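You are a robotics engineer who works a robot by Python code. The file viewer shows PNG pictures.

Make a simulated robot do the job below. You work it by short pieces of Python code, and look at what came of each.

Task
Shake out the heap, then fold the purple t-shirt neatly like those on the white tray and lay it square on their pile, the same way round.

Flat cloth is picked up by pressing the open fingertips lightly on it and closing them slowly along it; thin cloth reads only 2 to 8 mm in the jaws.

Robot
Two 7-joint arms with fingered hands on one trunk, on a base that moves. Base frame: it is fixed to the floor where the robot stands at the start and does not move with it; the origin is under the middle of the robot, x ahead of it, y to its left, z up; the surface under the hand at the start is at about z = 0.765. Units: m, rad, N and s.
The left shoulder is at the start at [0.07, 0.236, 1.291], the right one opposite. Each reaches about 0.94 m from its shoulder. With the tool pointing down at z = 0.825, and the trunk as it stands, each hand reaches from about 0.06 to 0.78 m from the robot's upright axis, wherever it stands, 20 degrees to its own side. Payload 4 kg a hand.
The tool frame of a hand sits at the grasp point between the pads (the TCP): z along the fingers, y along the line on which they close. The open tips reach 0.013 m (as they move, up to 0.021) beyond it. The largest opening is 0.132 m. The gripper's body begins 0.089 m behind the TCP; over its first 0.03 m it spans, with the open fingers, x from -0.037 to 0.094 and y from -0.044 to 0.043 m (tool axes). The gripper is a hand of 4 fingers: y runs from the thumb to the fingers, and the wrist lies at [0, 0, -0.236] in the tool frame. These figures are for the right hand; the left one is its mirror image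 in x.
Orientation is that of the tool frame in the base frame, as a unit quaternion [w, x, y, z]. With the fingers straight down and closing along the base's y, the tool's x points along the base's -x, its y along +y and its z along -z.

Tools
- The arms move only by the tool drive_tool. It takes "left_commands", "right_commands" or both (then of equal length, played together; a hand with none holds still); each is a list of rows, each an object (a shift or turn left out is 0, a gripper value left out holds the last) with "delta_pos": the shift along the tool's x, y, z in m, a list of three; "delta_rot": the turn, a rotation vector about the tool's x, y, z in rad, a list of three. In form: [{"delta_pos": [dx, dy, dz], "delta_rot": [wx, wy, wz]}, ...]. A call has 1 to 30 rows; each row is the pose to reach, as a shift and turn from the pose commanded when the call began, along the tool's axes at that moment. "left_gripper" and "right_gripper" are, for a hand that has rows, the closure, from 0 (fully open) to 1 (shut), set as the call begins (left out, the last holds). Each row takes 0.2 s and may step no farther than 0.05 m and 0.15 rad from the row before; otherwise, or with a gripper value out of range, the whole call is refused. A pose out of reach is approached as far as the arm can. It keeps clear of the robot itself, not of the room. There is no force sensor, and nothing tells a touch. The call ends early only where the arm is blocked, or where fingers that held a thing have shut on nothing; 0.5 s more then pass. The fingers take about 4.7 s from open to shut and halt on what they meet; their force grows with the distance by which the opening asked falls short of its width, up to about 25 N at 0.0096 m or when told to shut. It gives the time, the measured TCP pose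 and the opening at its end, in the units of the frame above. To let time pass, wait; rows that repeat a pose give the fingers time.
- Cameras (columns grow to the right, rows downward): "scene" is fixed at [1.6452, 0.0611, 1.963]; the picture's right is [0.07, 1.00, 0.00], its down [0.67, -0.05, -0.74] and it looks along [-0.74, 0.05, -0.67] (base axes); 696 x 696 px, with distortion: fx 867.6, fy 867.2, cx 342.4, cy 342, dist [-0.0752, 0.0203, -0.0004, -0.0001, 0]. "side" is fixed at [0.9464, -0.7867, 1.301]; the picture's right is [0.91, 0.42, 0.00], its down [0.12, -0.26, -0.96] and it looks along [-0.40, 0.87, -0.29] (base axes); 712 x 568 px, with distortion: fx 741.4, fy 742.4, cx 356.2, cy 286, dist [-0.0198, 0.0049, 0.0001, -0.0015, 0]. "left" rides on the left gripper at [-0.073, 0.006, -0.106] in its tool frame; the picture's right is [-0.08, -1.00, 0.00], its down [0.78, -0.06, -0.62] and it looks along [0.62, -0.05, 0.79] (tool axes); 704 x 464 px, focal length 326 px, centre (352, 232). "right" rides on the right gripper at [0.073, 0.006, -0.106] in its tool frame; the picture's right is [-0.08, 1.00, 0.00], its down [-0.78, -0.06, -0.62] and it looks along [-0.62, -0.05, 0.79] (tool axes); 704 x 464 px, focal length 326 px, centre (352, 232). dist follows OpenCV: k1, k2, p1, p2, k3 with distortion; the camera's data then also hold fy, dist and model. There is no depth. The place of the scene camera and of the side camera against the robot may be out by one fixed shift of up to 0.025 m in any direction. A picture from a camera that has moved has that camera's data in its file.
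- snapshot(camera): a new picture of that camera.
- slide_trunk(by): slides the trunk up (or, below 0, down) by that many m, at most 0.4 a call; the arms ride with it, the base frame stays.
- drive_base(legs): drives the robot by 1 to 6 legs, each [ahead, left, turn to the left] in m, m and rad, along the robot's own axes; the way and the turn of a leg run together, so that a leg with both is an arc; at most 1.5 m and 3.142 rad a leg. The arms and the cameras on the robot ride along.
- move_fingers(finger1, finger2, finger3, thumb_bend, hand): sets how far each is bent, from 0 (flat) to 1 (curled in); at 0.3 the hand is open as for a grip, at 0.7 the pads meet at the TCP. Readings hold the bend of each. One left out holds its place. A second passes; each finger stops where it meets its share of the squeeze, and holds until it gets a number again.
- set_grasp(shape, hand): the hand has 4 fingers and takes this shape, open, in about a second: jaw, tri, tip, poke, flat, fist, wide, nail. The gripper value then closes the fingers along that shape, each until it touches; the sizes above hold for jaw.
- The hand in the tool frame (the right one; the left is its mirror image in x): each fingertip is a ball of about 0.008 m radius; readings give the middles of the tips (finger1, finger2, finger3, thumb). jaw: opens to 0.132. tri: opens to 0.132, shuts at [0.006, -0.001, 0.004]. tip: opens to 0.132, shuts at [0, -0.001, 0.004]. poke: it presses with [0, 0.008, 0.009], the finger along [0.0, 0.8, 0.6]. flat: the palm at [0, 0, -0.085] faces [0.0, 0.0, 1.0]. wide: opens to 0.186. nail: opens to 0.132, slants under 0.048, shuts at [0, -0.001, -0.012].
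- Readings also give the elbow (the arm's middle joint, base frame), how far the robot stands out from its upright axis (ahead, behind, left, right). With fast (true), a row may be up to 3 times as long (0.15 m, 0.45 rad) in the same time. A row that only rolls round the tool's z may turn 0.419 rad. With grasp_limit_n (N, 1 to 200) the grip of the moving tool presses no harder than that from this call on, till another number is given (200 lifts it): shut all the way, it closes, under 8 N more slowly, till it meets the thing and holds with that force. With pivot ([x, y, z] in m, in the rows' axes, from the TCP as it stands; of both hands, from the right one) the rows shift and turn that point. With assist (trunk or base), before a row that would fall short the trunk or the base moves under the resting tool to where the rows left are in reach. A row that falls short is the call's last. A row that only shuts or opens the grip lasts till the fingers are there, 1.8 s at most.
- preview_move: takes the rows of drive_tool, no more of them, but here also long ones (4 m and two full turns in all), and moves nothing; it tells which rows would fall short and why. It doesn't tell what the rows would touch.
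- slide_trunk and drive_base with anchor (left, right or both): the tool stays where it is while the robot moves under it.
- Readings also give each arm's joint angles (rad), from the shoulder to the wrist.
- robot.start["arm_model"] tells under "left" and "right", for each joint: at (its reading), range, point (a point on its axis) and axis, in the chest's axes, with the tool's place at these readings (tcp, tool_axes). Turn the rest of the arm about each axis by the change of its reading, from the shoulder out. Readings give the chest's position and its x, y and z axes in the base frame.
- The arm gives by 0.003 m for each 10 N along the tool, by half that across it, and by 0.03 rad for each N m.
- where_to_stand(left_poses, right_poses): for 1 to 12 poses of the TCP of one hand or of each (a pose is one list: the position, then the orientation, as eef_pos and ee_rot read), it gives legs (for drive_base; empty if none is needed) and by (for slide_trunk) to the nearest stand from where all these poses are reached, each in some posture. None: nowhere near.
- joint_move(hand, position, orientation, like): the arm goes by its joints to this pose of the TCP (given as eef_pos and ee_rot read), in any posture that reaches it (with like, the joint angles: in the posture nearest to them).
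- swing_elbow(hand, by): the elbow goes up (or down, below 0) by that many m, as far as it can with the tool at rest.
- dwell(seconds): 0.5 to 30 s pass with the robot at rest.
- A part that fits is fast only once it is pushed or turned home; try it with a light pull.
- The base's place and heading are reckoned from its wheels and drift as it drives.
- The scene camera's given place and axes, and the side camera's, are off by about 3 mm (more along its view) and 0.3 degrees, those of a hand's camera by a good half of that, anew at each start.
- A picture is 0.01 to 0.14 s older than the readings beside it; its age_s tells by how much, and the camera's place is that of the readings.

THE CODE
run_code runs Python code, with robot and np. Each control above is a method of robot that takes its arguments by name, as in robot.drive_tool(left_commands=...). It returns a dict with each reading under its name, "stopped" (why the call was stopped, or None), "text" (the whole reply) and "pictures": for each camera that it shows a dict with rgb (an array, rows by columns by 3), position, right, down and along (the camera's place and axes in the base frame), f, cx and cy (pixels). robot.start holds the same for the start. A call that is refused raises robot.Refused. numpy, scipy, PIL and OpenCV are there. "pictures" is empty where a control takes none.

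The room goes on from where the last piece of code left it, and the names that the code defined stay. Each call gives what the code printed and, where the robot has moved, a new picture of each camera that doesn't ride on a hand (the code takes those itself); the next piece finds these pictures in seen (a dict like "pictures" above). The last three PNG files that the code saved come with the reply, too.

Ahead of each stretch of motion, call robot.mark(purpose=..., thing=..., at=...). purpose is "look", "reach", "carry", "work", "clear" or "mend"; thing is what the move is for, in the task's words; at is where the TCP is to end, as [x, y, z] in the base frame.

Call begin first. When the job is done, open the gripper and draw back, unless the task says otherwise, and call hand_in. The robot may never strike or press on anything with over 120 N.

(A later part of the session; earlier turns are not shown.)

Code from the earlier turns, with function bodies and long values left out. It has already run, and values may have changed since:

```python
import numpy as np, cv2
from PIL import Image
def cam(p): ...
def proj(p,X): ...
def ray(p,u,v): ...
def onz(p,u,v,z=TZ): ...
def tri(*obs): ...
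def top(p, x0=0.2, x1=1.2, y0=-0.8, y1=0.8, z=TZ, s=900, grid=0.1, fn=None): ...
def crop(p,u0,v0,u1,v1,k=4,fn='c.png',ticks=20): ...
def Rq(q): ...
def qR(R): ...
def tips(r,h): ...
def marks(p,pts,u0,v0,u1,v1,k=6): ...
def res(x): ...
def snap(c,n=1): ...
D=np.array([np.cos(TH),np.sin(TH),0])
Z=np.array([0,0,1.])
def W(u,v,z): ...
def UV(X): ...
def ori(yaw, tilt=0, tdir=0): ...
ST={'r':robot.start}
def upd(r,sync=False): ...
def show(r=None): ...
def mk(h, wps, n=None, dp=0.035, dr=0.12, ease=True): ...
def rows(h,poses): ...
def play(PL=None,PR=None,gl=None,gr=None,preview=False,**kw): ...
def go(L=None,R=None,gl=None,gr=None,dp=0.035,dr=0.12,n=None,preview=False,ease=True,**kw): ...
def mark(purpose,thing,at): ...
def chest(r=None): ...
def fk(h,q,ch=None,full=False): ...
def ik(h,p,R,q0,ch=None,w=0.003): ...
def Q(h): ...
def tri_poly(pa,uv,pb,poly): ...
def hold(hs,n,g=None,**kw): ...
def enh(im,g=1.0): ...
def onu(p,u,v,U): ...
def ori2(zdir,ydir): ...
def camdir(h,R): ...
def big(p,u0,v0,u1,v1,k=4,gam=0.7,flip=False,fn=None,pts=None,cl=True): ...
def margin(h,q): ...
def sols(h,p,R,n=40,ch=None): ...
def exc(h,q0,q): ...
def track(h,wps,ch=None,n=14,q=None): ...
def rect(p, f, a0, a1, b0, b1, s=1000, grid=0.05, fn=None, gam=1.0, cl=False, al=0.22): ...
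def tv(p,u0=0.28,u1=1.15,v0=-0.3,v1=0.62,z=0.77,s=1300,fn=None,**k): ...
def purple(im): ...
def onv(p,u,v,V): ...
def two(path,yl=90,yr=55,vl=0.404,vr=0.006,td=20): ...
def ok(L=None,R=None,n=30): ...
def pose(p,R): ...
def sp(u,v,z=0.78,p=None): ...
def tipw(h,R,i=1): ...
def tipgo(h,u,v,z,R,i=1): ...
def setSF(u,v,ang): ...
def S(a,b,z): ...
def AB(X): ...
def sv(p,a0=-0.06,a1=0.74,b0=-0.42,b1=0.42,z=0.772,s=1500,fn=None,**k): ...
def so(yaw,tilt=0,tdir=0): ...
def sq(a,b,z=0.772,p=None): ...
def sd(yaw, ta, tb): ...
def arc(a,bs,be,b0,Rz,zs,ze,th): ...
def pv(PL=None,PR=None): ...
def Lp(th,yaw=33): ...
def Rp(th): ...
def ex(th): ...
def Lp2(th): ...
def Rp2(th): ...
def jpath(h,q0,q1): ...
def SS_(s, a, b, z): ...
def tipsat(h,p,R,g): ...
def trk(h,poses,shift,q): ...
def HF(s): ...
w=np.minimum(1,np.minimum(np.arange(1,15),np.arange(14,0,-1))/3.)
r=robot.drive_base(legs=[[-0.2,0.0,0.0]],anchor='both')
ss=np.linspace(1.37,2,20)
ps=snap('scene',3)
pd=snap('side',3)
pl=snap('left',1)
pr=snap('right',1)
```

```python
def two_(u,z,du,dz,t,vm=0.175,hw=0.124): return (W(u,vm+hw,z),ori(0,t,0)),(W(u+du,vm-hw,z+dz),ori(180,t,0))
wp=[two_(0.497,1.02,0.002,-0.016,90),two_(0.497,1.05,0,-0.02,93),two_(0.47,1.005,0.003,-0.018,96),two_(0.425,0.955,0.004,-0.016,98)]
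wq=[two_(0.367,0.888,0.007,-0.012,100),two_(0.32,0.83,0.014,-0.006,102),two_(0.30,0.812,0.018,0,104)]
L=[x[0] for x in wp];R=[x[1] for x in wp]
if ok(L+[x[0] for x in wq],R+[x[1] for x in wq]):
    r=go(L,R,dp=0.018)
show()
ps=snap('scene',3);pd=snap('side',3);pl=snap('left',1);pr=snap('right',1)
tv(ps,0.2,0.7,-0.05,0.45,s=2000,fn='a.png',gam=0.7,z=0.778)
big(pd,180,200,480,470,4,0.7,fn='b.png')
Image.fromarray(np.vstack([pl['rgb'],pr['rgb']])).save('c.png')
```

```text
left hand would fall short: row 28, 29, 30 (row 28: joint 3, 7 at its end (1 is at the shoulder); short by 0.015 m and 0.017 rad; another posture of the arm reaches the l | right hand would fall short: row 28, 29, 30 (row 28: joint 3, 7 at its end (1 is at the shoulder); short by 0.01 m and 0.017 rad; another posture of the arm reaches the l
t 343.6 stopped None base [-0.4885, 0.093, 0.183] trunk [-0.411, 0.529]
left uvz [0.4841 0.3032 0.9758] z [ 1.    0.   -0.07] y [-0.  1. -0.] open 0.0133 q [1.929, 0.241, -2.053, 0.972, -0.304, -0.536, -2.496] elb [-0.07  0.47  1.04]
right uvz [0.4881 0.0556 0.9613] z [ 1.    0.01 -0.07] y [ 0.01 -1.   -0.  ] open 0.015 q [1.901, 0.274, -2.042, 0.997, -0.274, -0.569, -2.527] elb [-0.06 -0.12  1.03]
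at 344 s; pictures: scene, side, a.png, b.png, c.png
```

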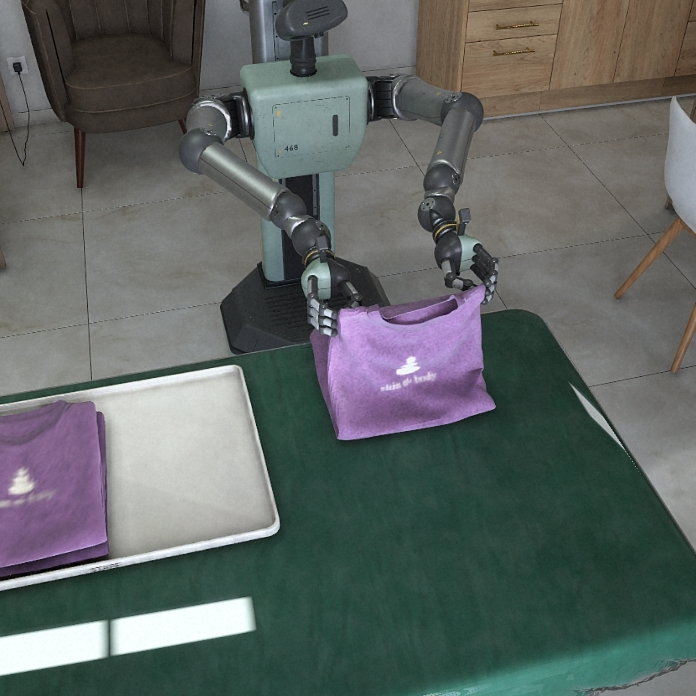

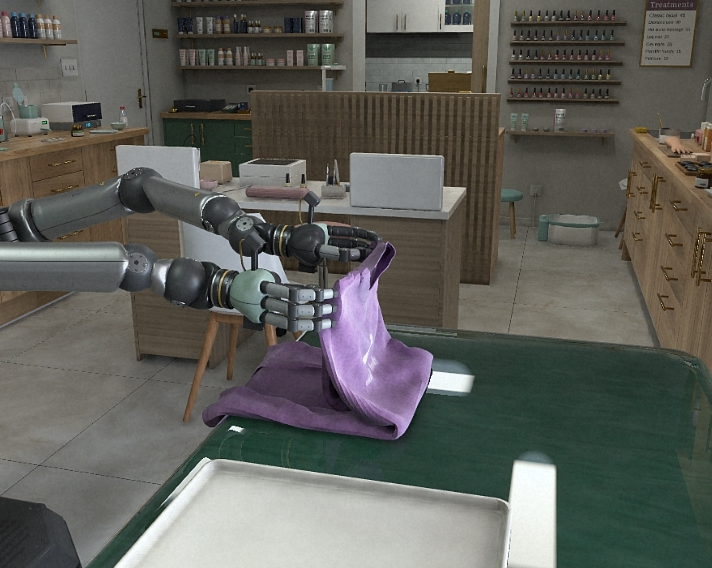

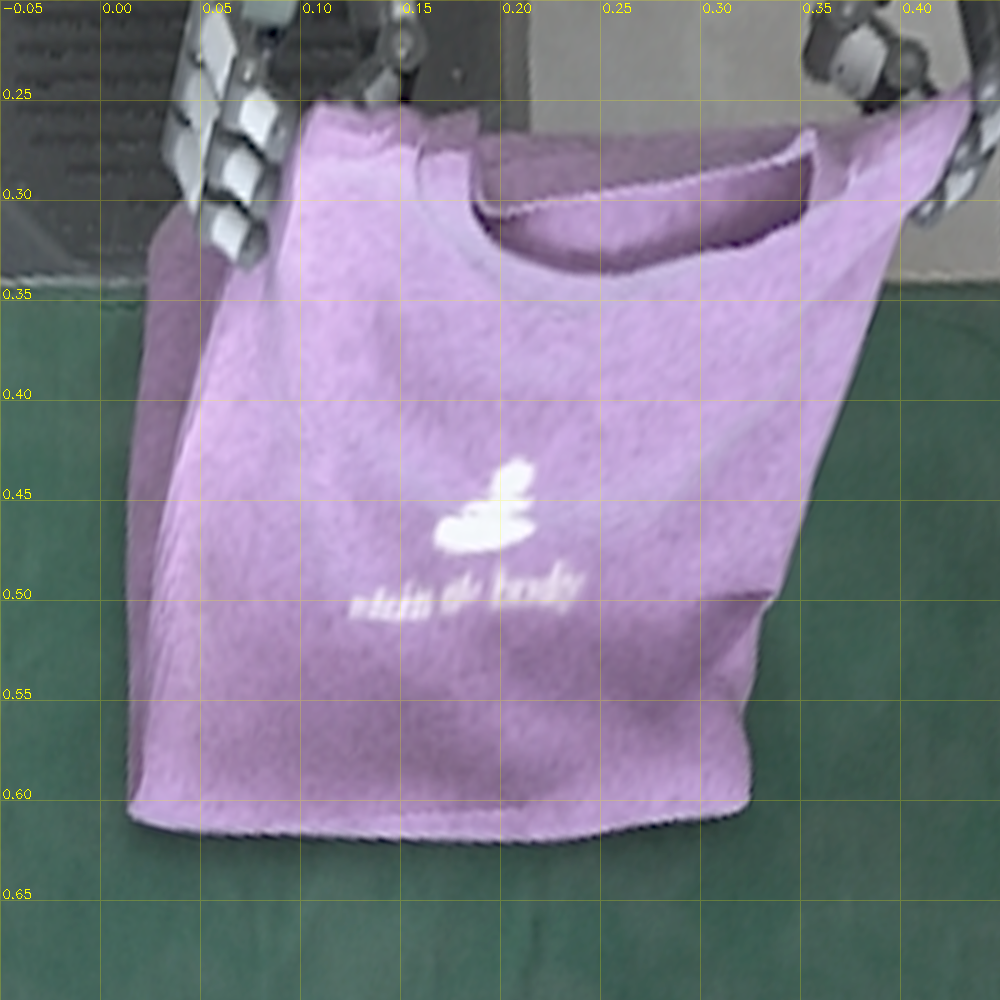

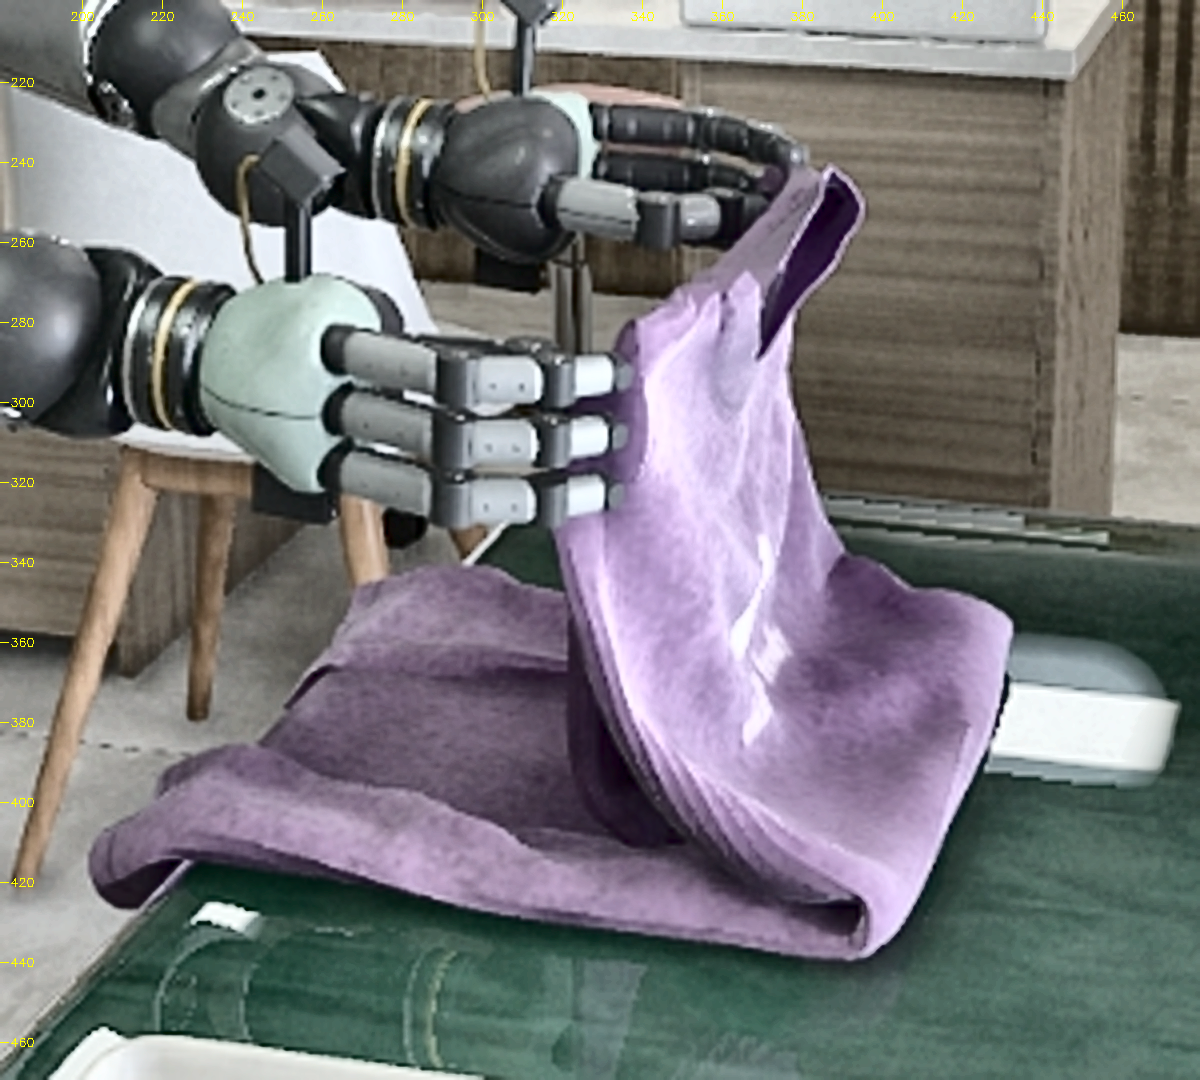

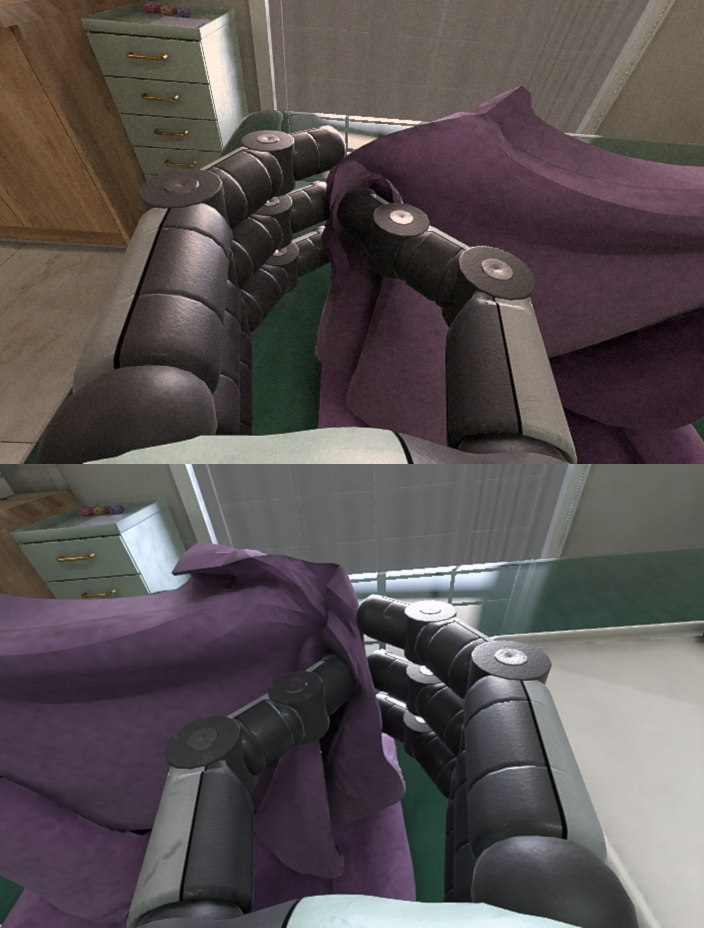

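```python
wp=[two_(0.497,1.02,0.002,-0.016,90),two_(0.497,1.05,0,-0.02,92),two_(0.47,1.005,0.003,-0.018,94),two_(0.425,0.955,0.004,-0.016,95)]
wq=[two_(0.367,0.888,0.007,-0.012,95),two_(0.32,0.83,0.014,-0.006,95),two_(0.30,0.812,0.018,0,95)]
L=[x[0] for x in wp];R=[x[1] for x in wp]
if ok(L+[x[0] for x in wq],R+[x[1] for x in wq]):
    r=go(L,R,dp=0.018)
show()
ps=snap('scene',3);pd=snap('side',3);pl=snap('left',1);pr=snap('right',1)
tv(ps,0.2,0.7,-0.05,0.45,s=2000,fn='a.png',gam=0.7,z=0.778)
big(pd,180,200,480,470,4,0.7,fn='b.png')
Image.fromarray(np.vstack([pl['rgb'],pr['rgb']])).save('c.png')
```

```text
t 347.4 stopped None base [-0.4885, 0.0931, 0.183] trunk [-0.411, 0.529]
left uvz [0.4248 0.2992 0.955 ] z [1.   0.   0.09] y [-0.  1.  0.] open 0.0133 q [1.974, 0.361, -2.19, 1.346, -0.073, -0.867, -2.512] elb [-0.08  0.51  1.05]
right uvz [0.4288 0.0501 0.9397] z [ 1.   -0.    0.09] y [-0. -1. -0.] open 0.015 q [1.946, 0.401, -2.19, 1.361, -0.03, -0.885, -2.555] elb [-0.07 -0.17  1.03]
at 348 s; pictures: scene, side, a.png, b.png, c.png
```

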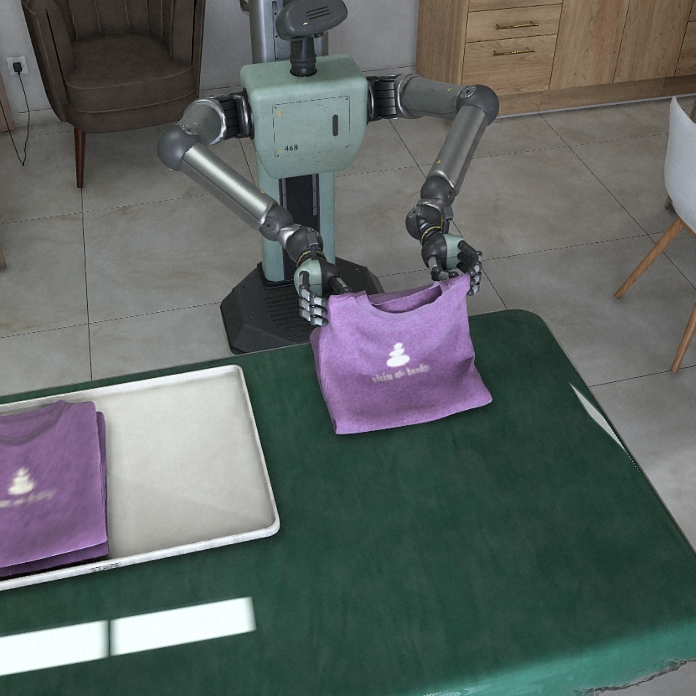

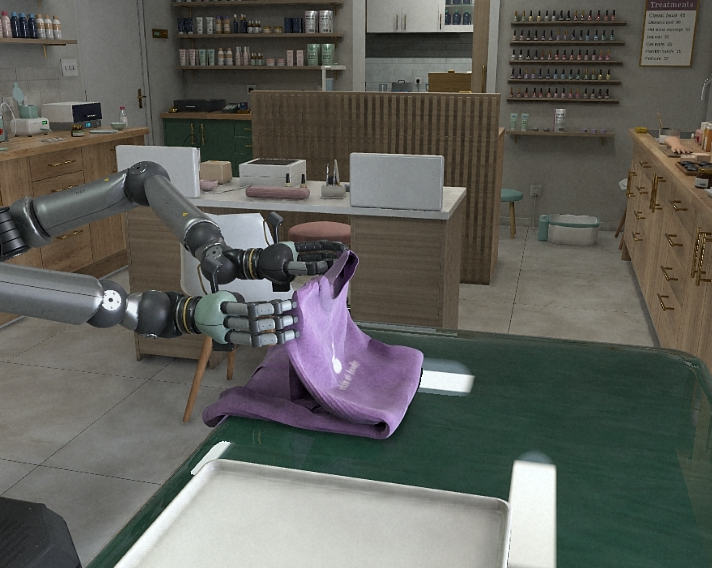

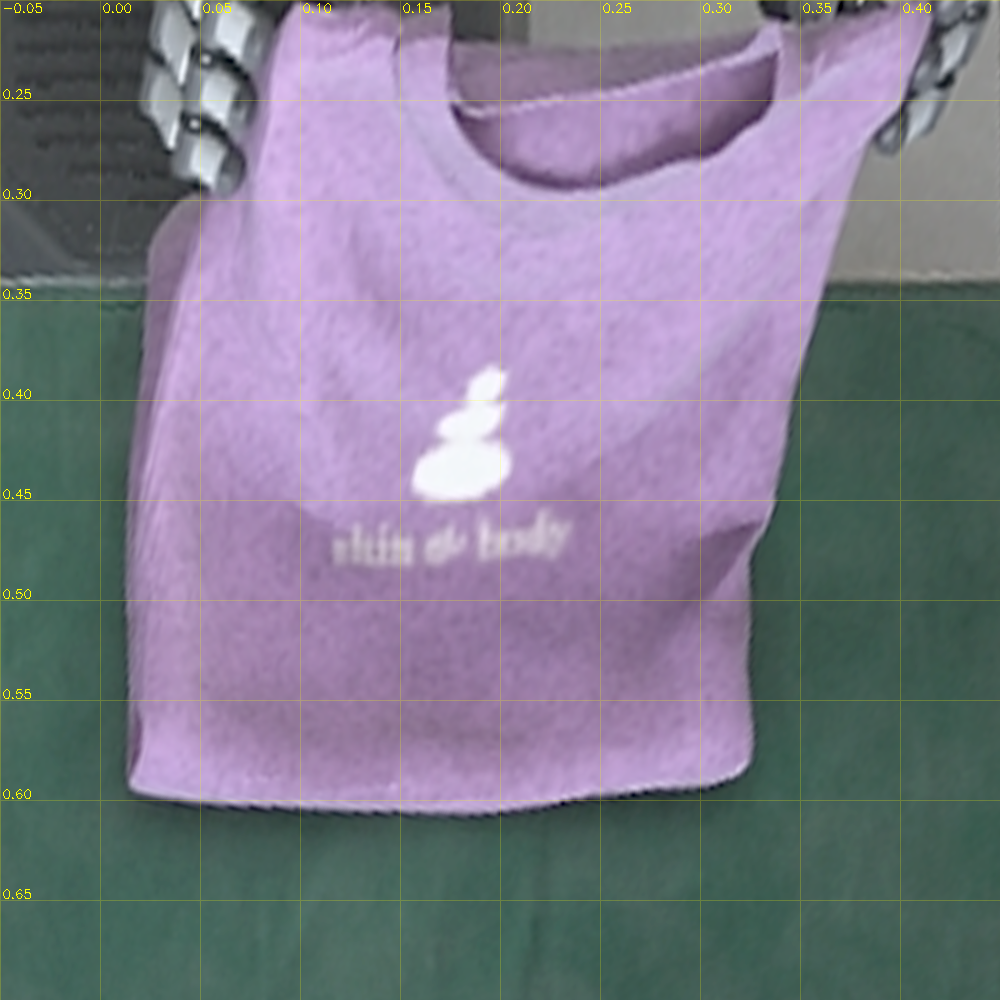

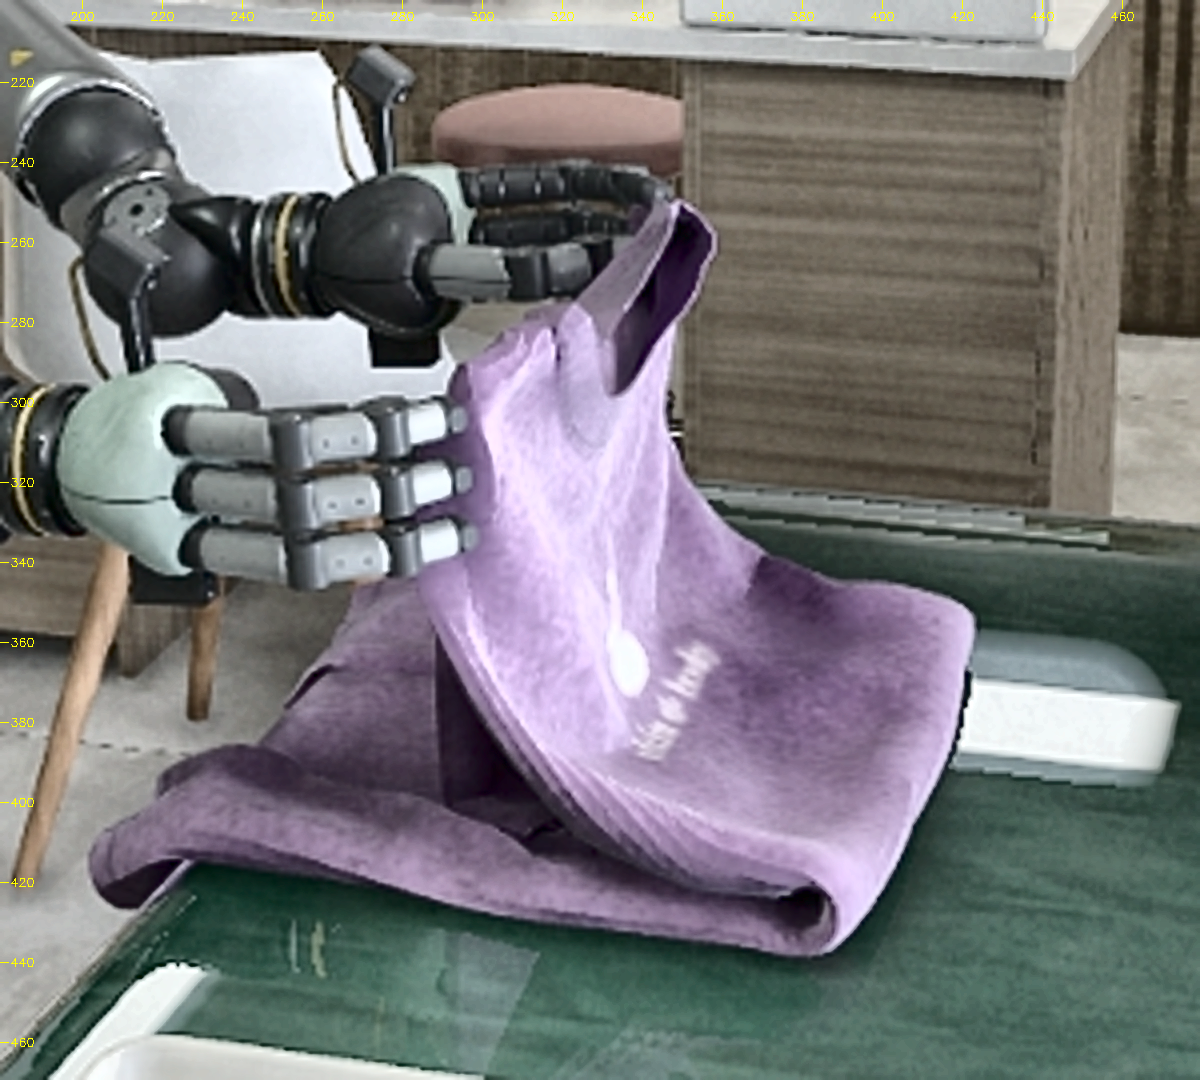

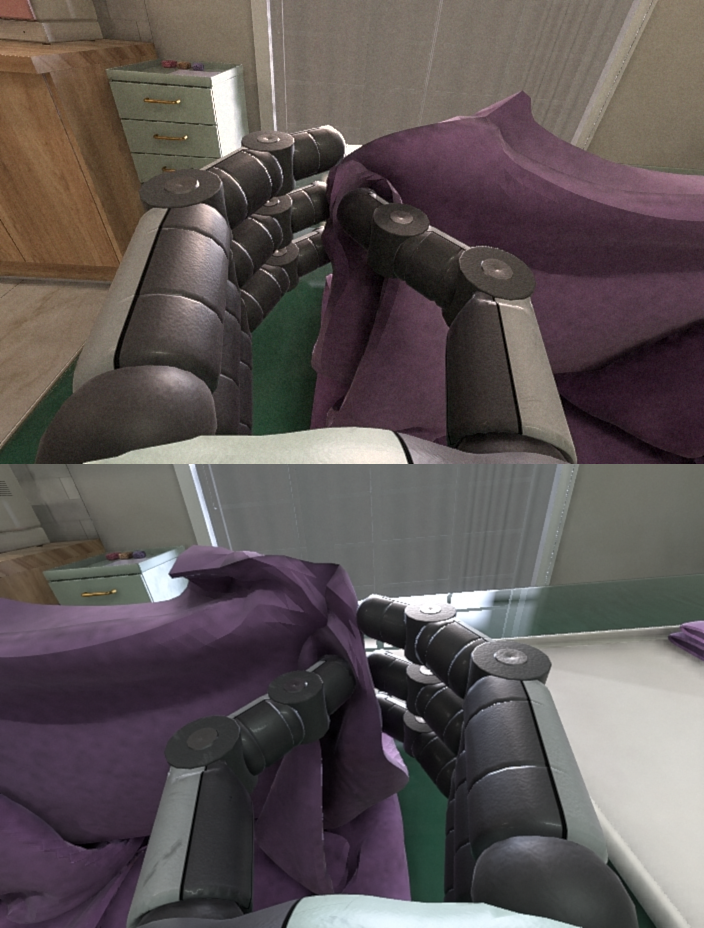

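```python
X,e=tri((ps,401,374),(pd,349,374));print('text',UV(X),e)
X,e=tri((ps,338,433),(pd,389,431));print('right fold corner',UV(X),e)
X,e=tri((ps,492,401),(pd,423,356));print('left fold corner',UV(X),e)
tv(ps,0.33,0.83,-0.75,-0.3,s=2000,fn='a.png',gam=0.7,z=0.805)
big(ps,300,270,510,450,5,0.7,fn='b.png');
```

```text
text [0.4895 0.1699 0.7977] [0.0027, 0.0027]
right fold corner [0.5928 0.0194 0.782 ] [0.0036, 0.0036]
left fold corner [0.5881 0.3213 0.7817] [0.0013, 0.0013]
at 348 s; pictures: a.png, b.png
```

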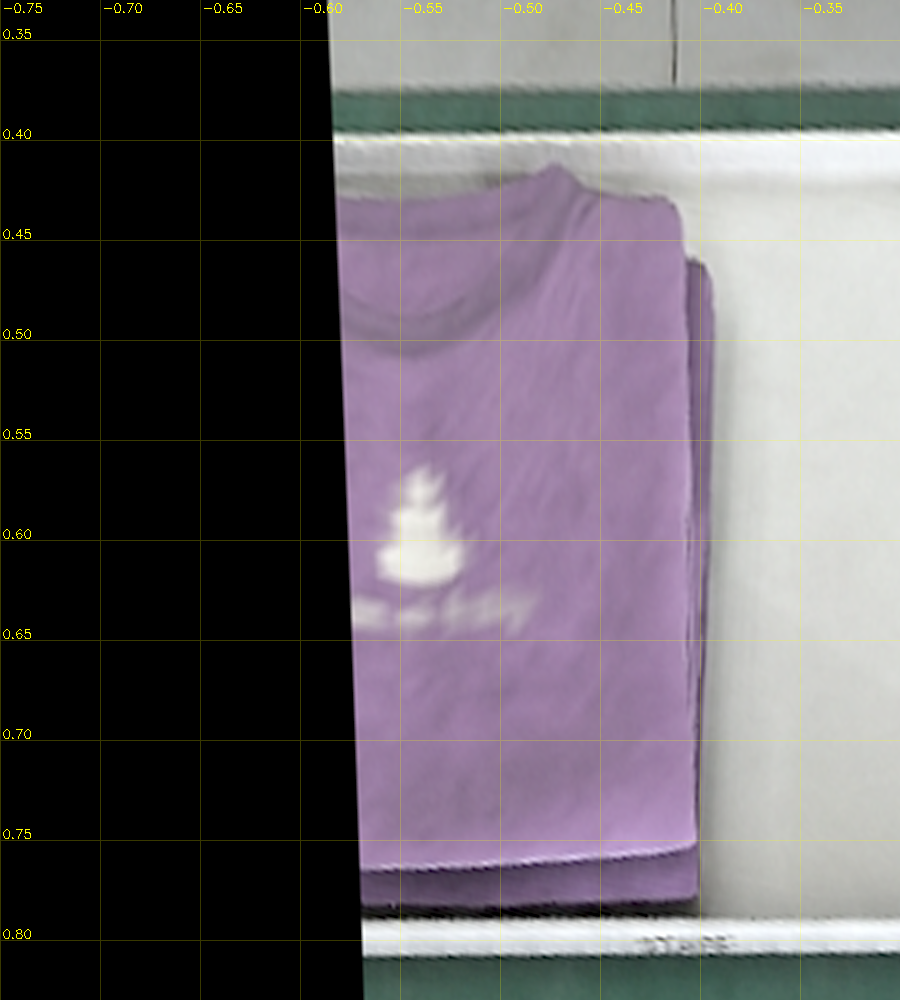

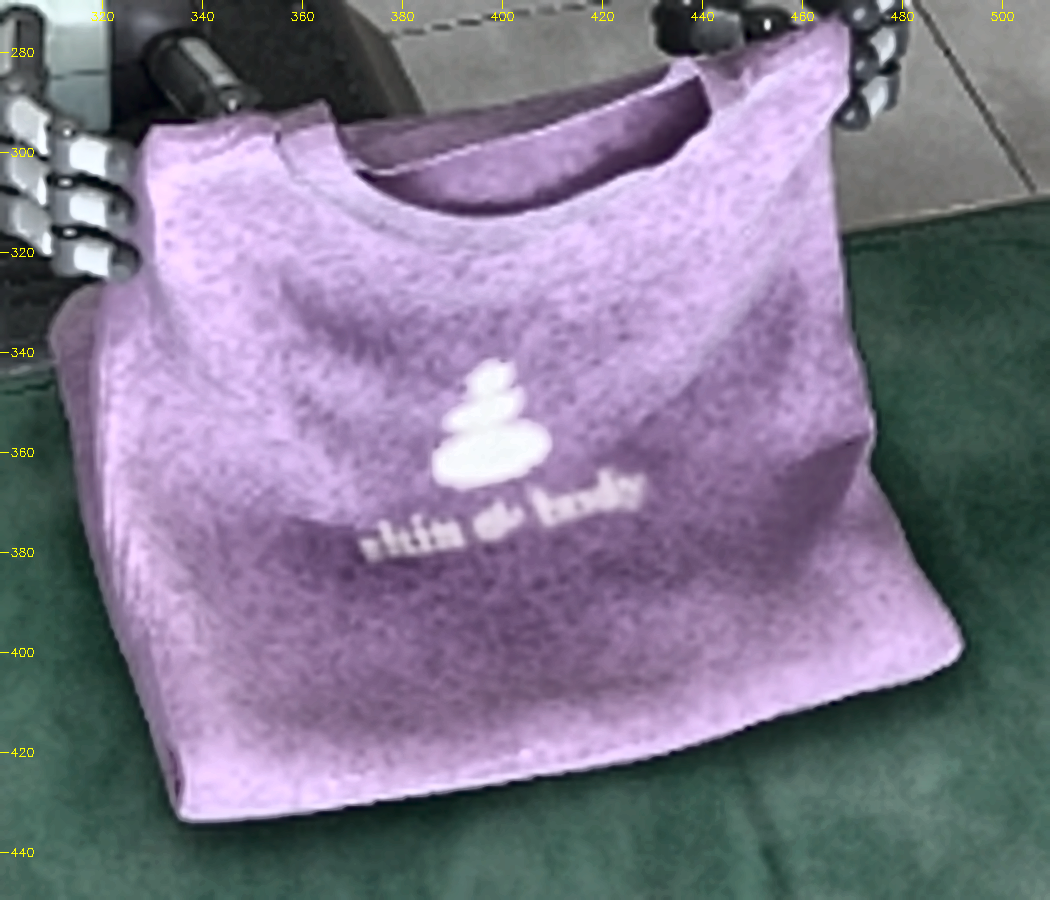

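```python
wq=[two_(0.367,0.89,0.007,-0.012,95),two_(0.328,0.842,0.013,-0.006,95),two_(0.311,0.823,0.016,0,95)]
L=[x[0] for x in wq];R=[x[1] for x in wq]
if ok(L,R):
    r=go(L,R,dp=0.018)
show()
ps=snap('scene',3);pd=snap('side',3);pl=snap('left',1);pr=snap('right',1)
tv(ps,0.2,0.7,-0.05,0.45,s=2000,fn='a.png',gam=0.7,z=0.785)
big(pd,160,300,460,470,4,0.7,fn='b.png')
Image.fromarray(np.vstack([pl['rgb'],pr['rgb']])).save('c.png')
```

```text
t 351.0 stopped None base [-0.4885, 0.0931, 0.183] trunk [-0.411, 0.529]
left uvz [0.3109 0.2991 0.8229] z [1.   0.   0.09] y [-0.  1.  0.] open 0.0133 q [2.002, 0.33, -2.552, 1.759, 0.264, -1.279, -2.491] elb [-0.08  0.51  1.05]
right uvz [0.3268 0.0507 0.823 ] z [ 1.   -0.    0.09] y [-0. -1.  0.] open 0.015 q [1.977, 0.368, -2.548, 1.723, 0.328, -1.25, -2.564] elb [-0.07 -0.16  1.04]
at 351 s; pictures: scene, side, a.png, b.png, c.png
```

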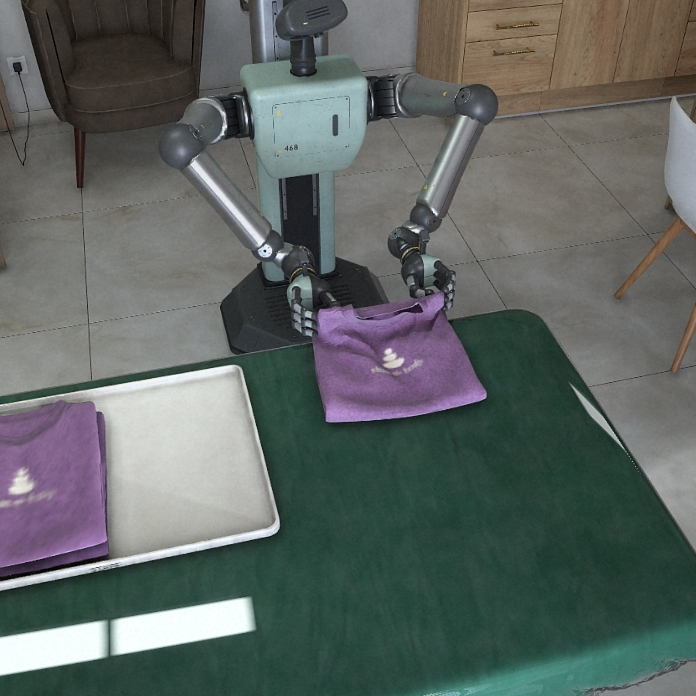

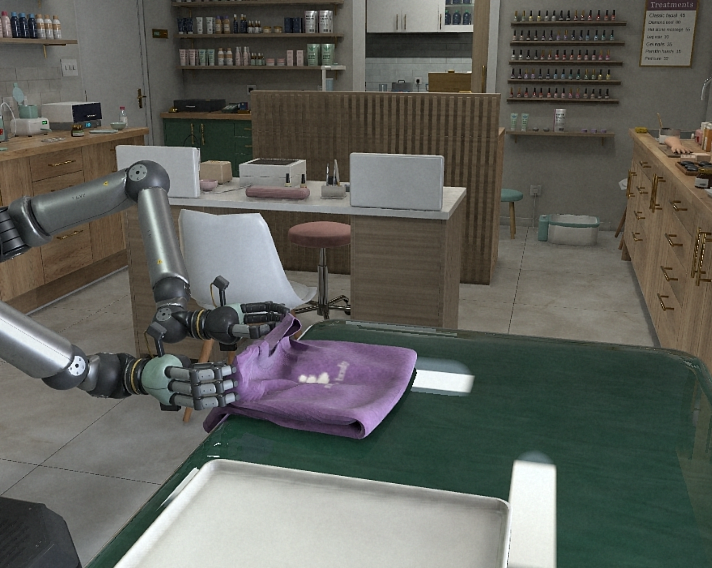

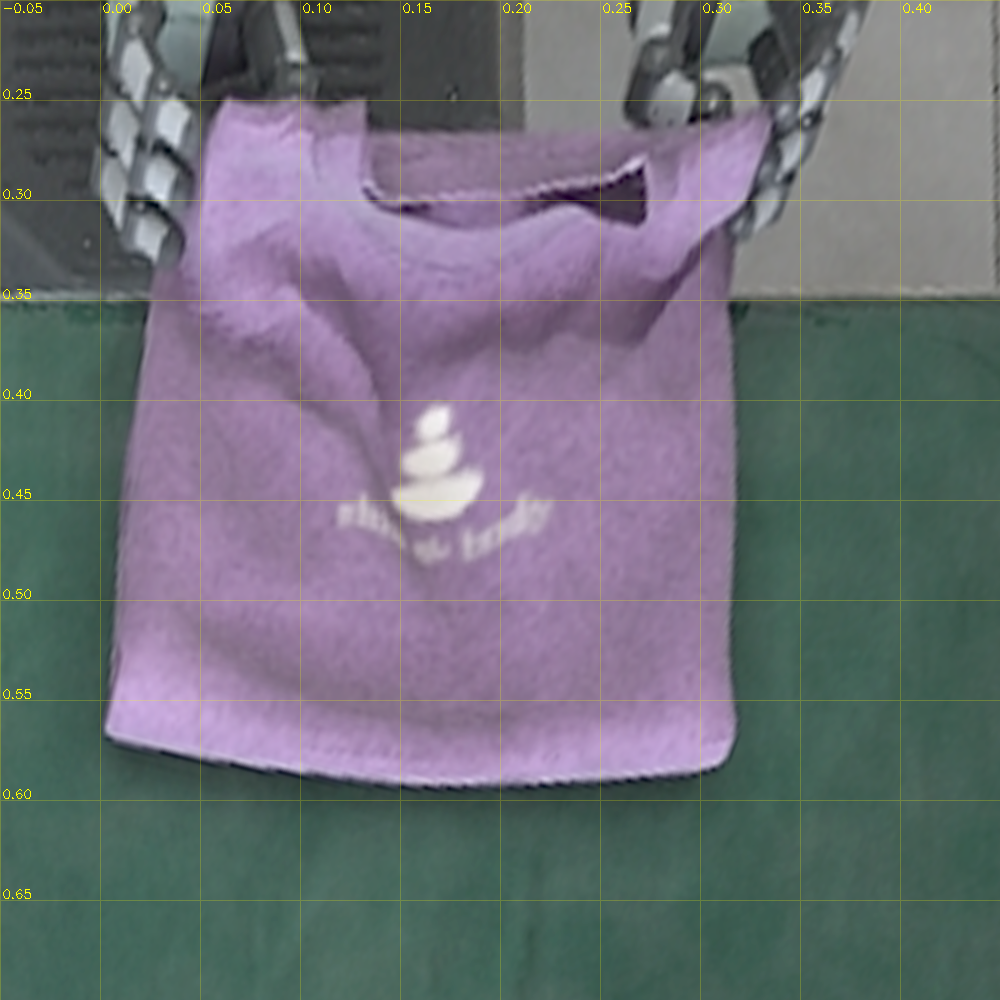

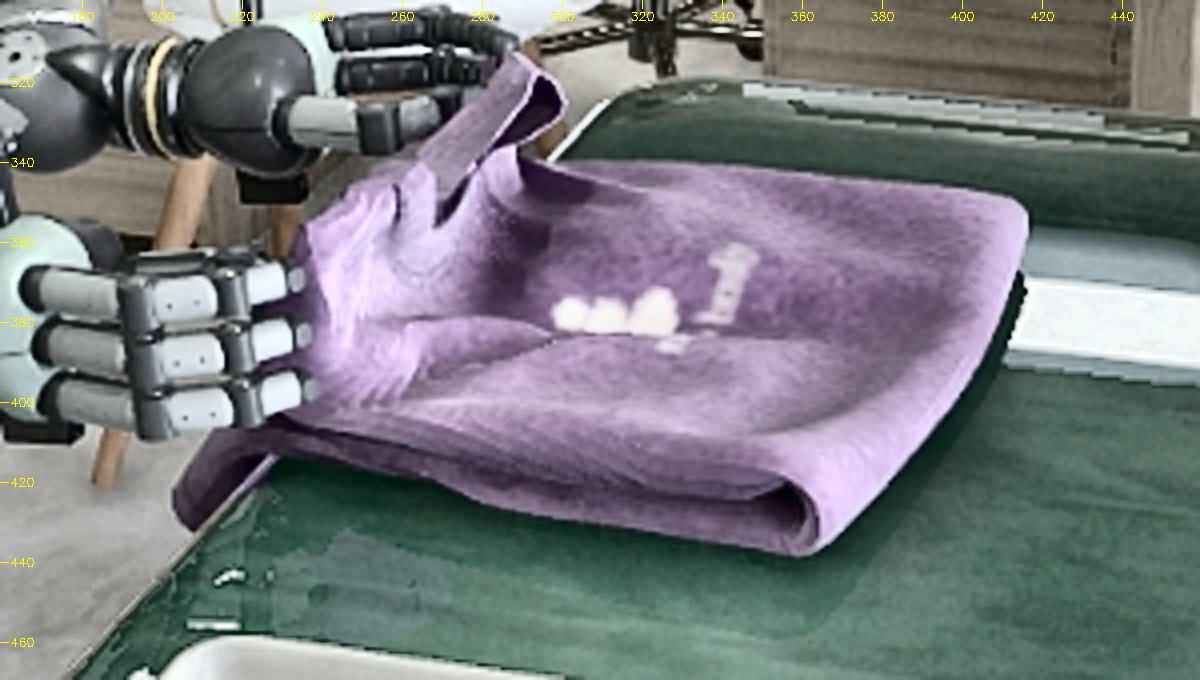

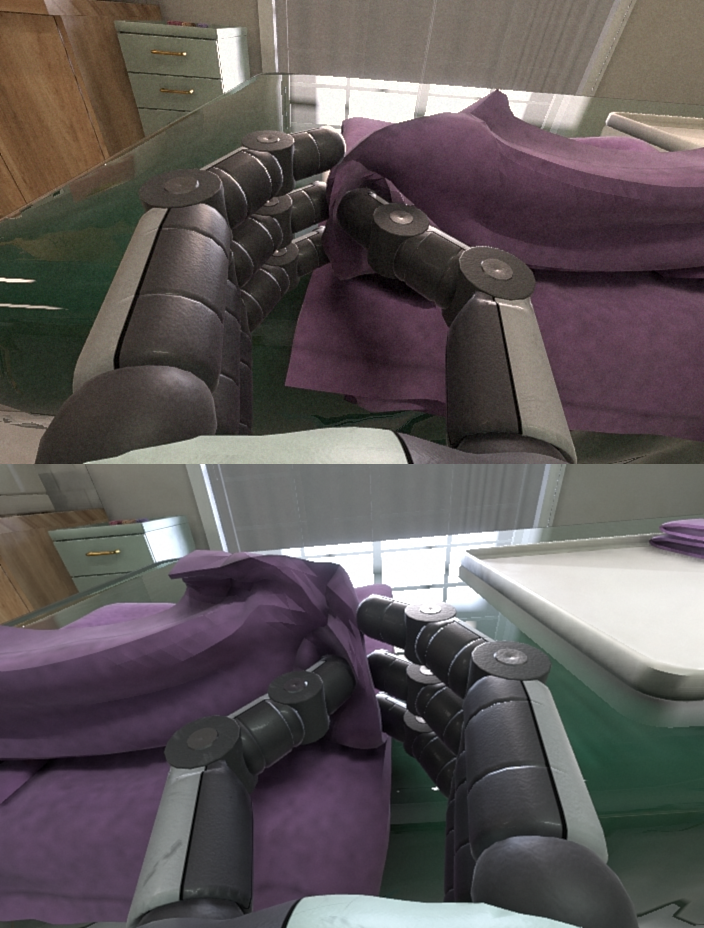

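```python
for ub in (0.225,0.245):
  for t1 in (90,80):
    L=[(W(0.27,0.303,0.818),ori(0,92,0)),(W(ub,0.30,0.812),ori(20,t1,0)),(W(ub-0.015,0.285,0.79),ori(90,t1,0))]
    R=[(W(0.28,0.047,0.818),ori(180,92,0)),(W(ub,0.05,0.812),ori(160,t1,0)),(W(ub-0.015,0.06,0.79),ori(90,t1,0))]
    print(ub,t1,ok(L,R))
```

```text
right hand would fall short: row 8, 9, 10, 11, 12, 13, 14, 16, 17, 18, 19, 20, 21, 22, 23, 24, 25, 26, 27, 28, 29, 30 (row 8: joint 3, 7 at its end (1 is at the shoulder)
0.225 90 False
0.225 80 True
0.245 90 True
0.245 80 True
at 351 s; pictures: scene, side
```

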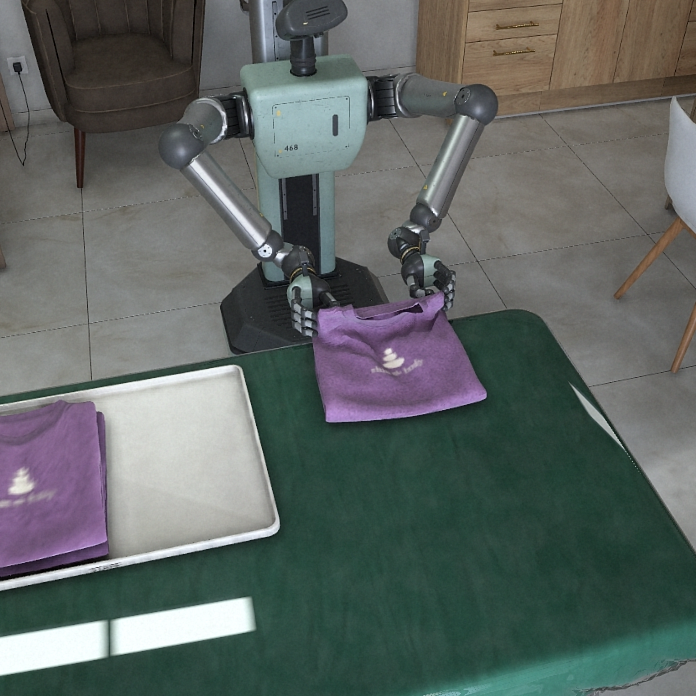

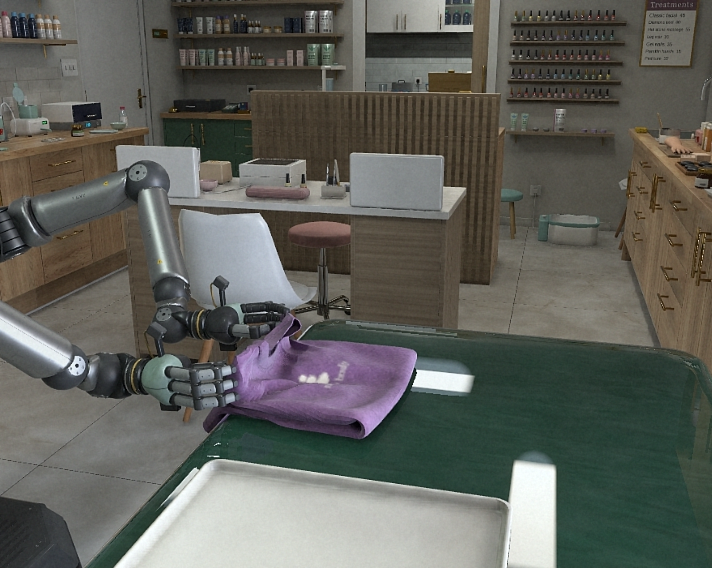

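```python
L=[(W(0.275,0.302,0.82),ori(0,91,0)),(W(0.235,0.30,0.815),ori(25,86,0)),(W(0.22,0.29,0.805),ori(60,85,0))]
R=[(W(0.285,0.047,0.82),ori(180,91,0)),(W(0.235,0.048,0.815),ori(155,86,0)),(W(0.22,0.055,0.805),ori(120,85,0))]
if ok(L,R):
    mark('clear','purple t-shirt',L[-1][0])
    r=hold(['left','right'],4,0.72)
    pd=snap('side',1);A=big(pd,160,300,460,470,4,0.7)
    r=go(L,R,dp=0.016,dr=0.12,gl=0.5,gr=0.5)
show()
ps=snap('scene',3);pd=snap('side',3);pl=snap('left',1);pr=snap('right',1)
tv(ps,0.2,0.7,-0.05,0.45,s=2000,fn='a.png',gam=0.7,z=0.785)
Image.fromarray(np.vstack([A,big(pd,160,300,460,470,4,0.7)])).save('b.png')
Image.fromarray(np.vstack([pl['rgb'],pr['rgb']])).save('c.png')
```

```text
t 356.1 stopped None base [-0.4885, 0.0931, 0.183] trunk [-0.411, 0.529]
left uvz [0.2205 0.2889 0.8051] z [ 1.    0.   -0.09] y [-0.08  0.5  -0.86] open 0.0656 q [1.799, 0.613, -2.238, 2.073, 0.529, -1.361, -2.082] elb [-0.1   0.59  0.98]
right uvz [0.2199 0.0538 0.8055] z [ 1.   -0.   -0.09] y [-0.08 -0.5  -0.86] open 0.0646 q [1.826, 0.648, -2.292, 2.101, 0.614, -1.365, -2.135] elb [-0.1  -0.25  0.98]
at 356 s; pictures: scene, side, a.png, b.png, c.png
```

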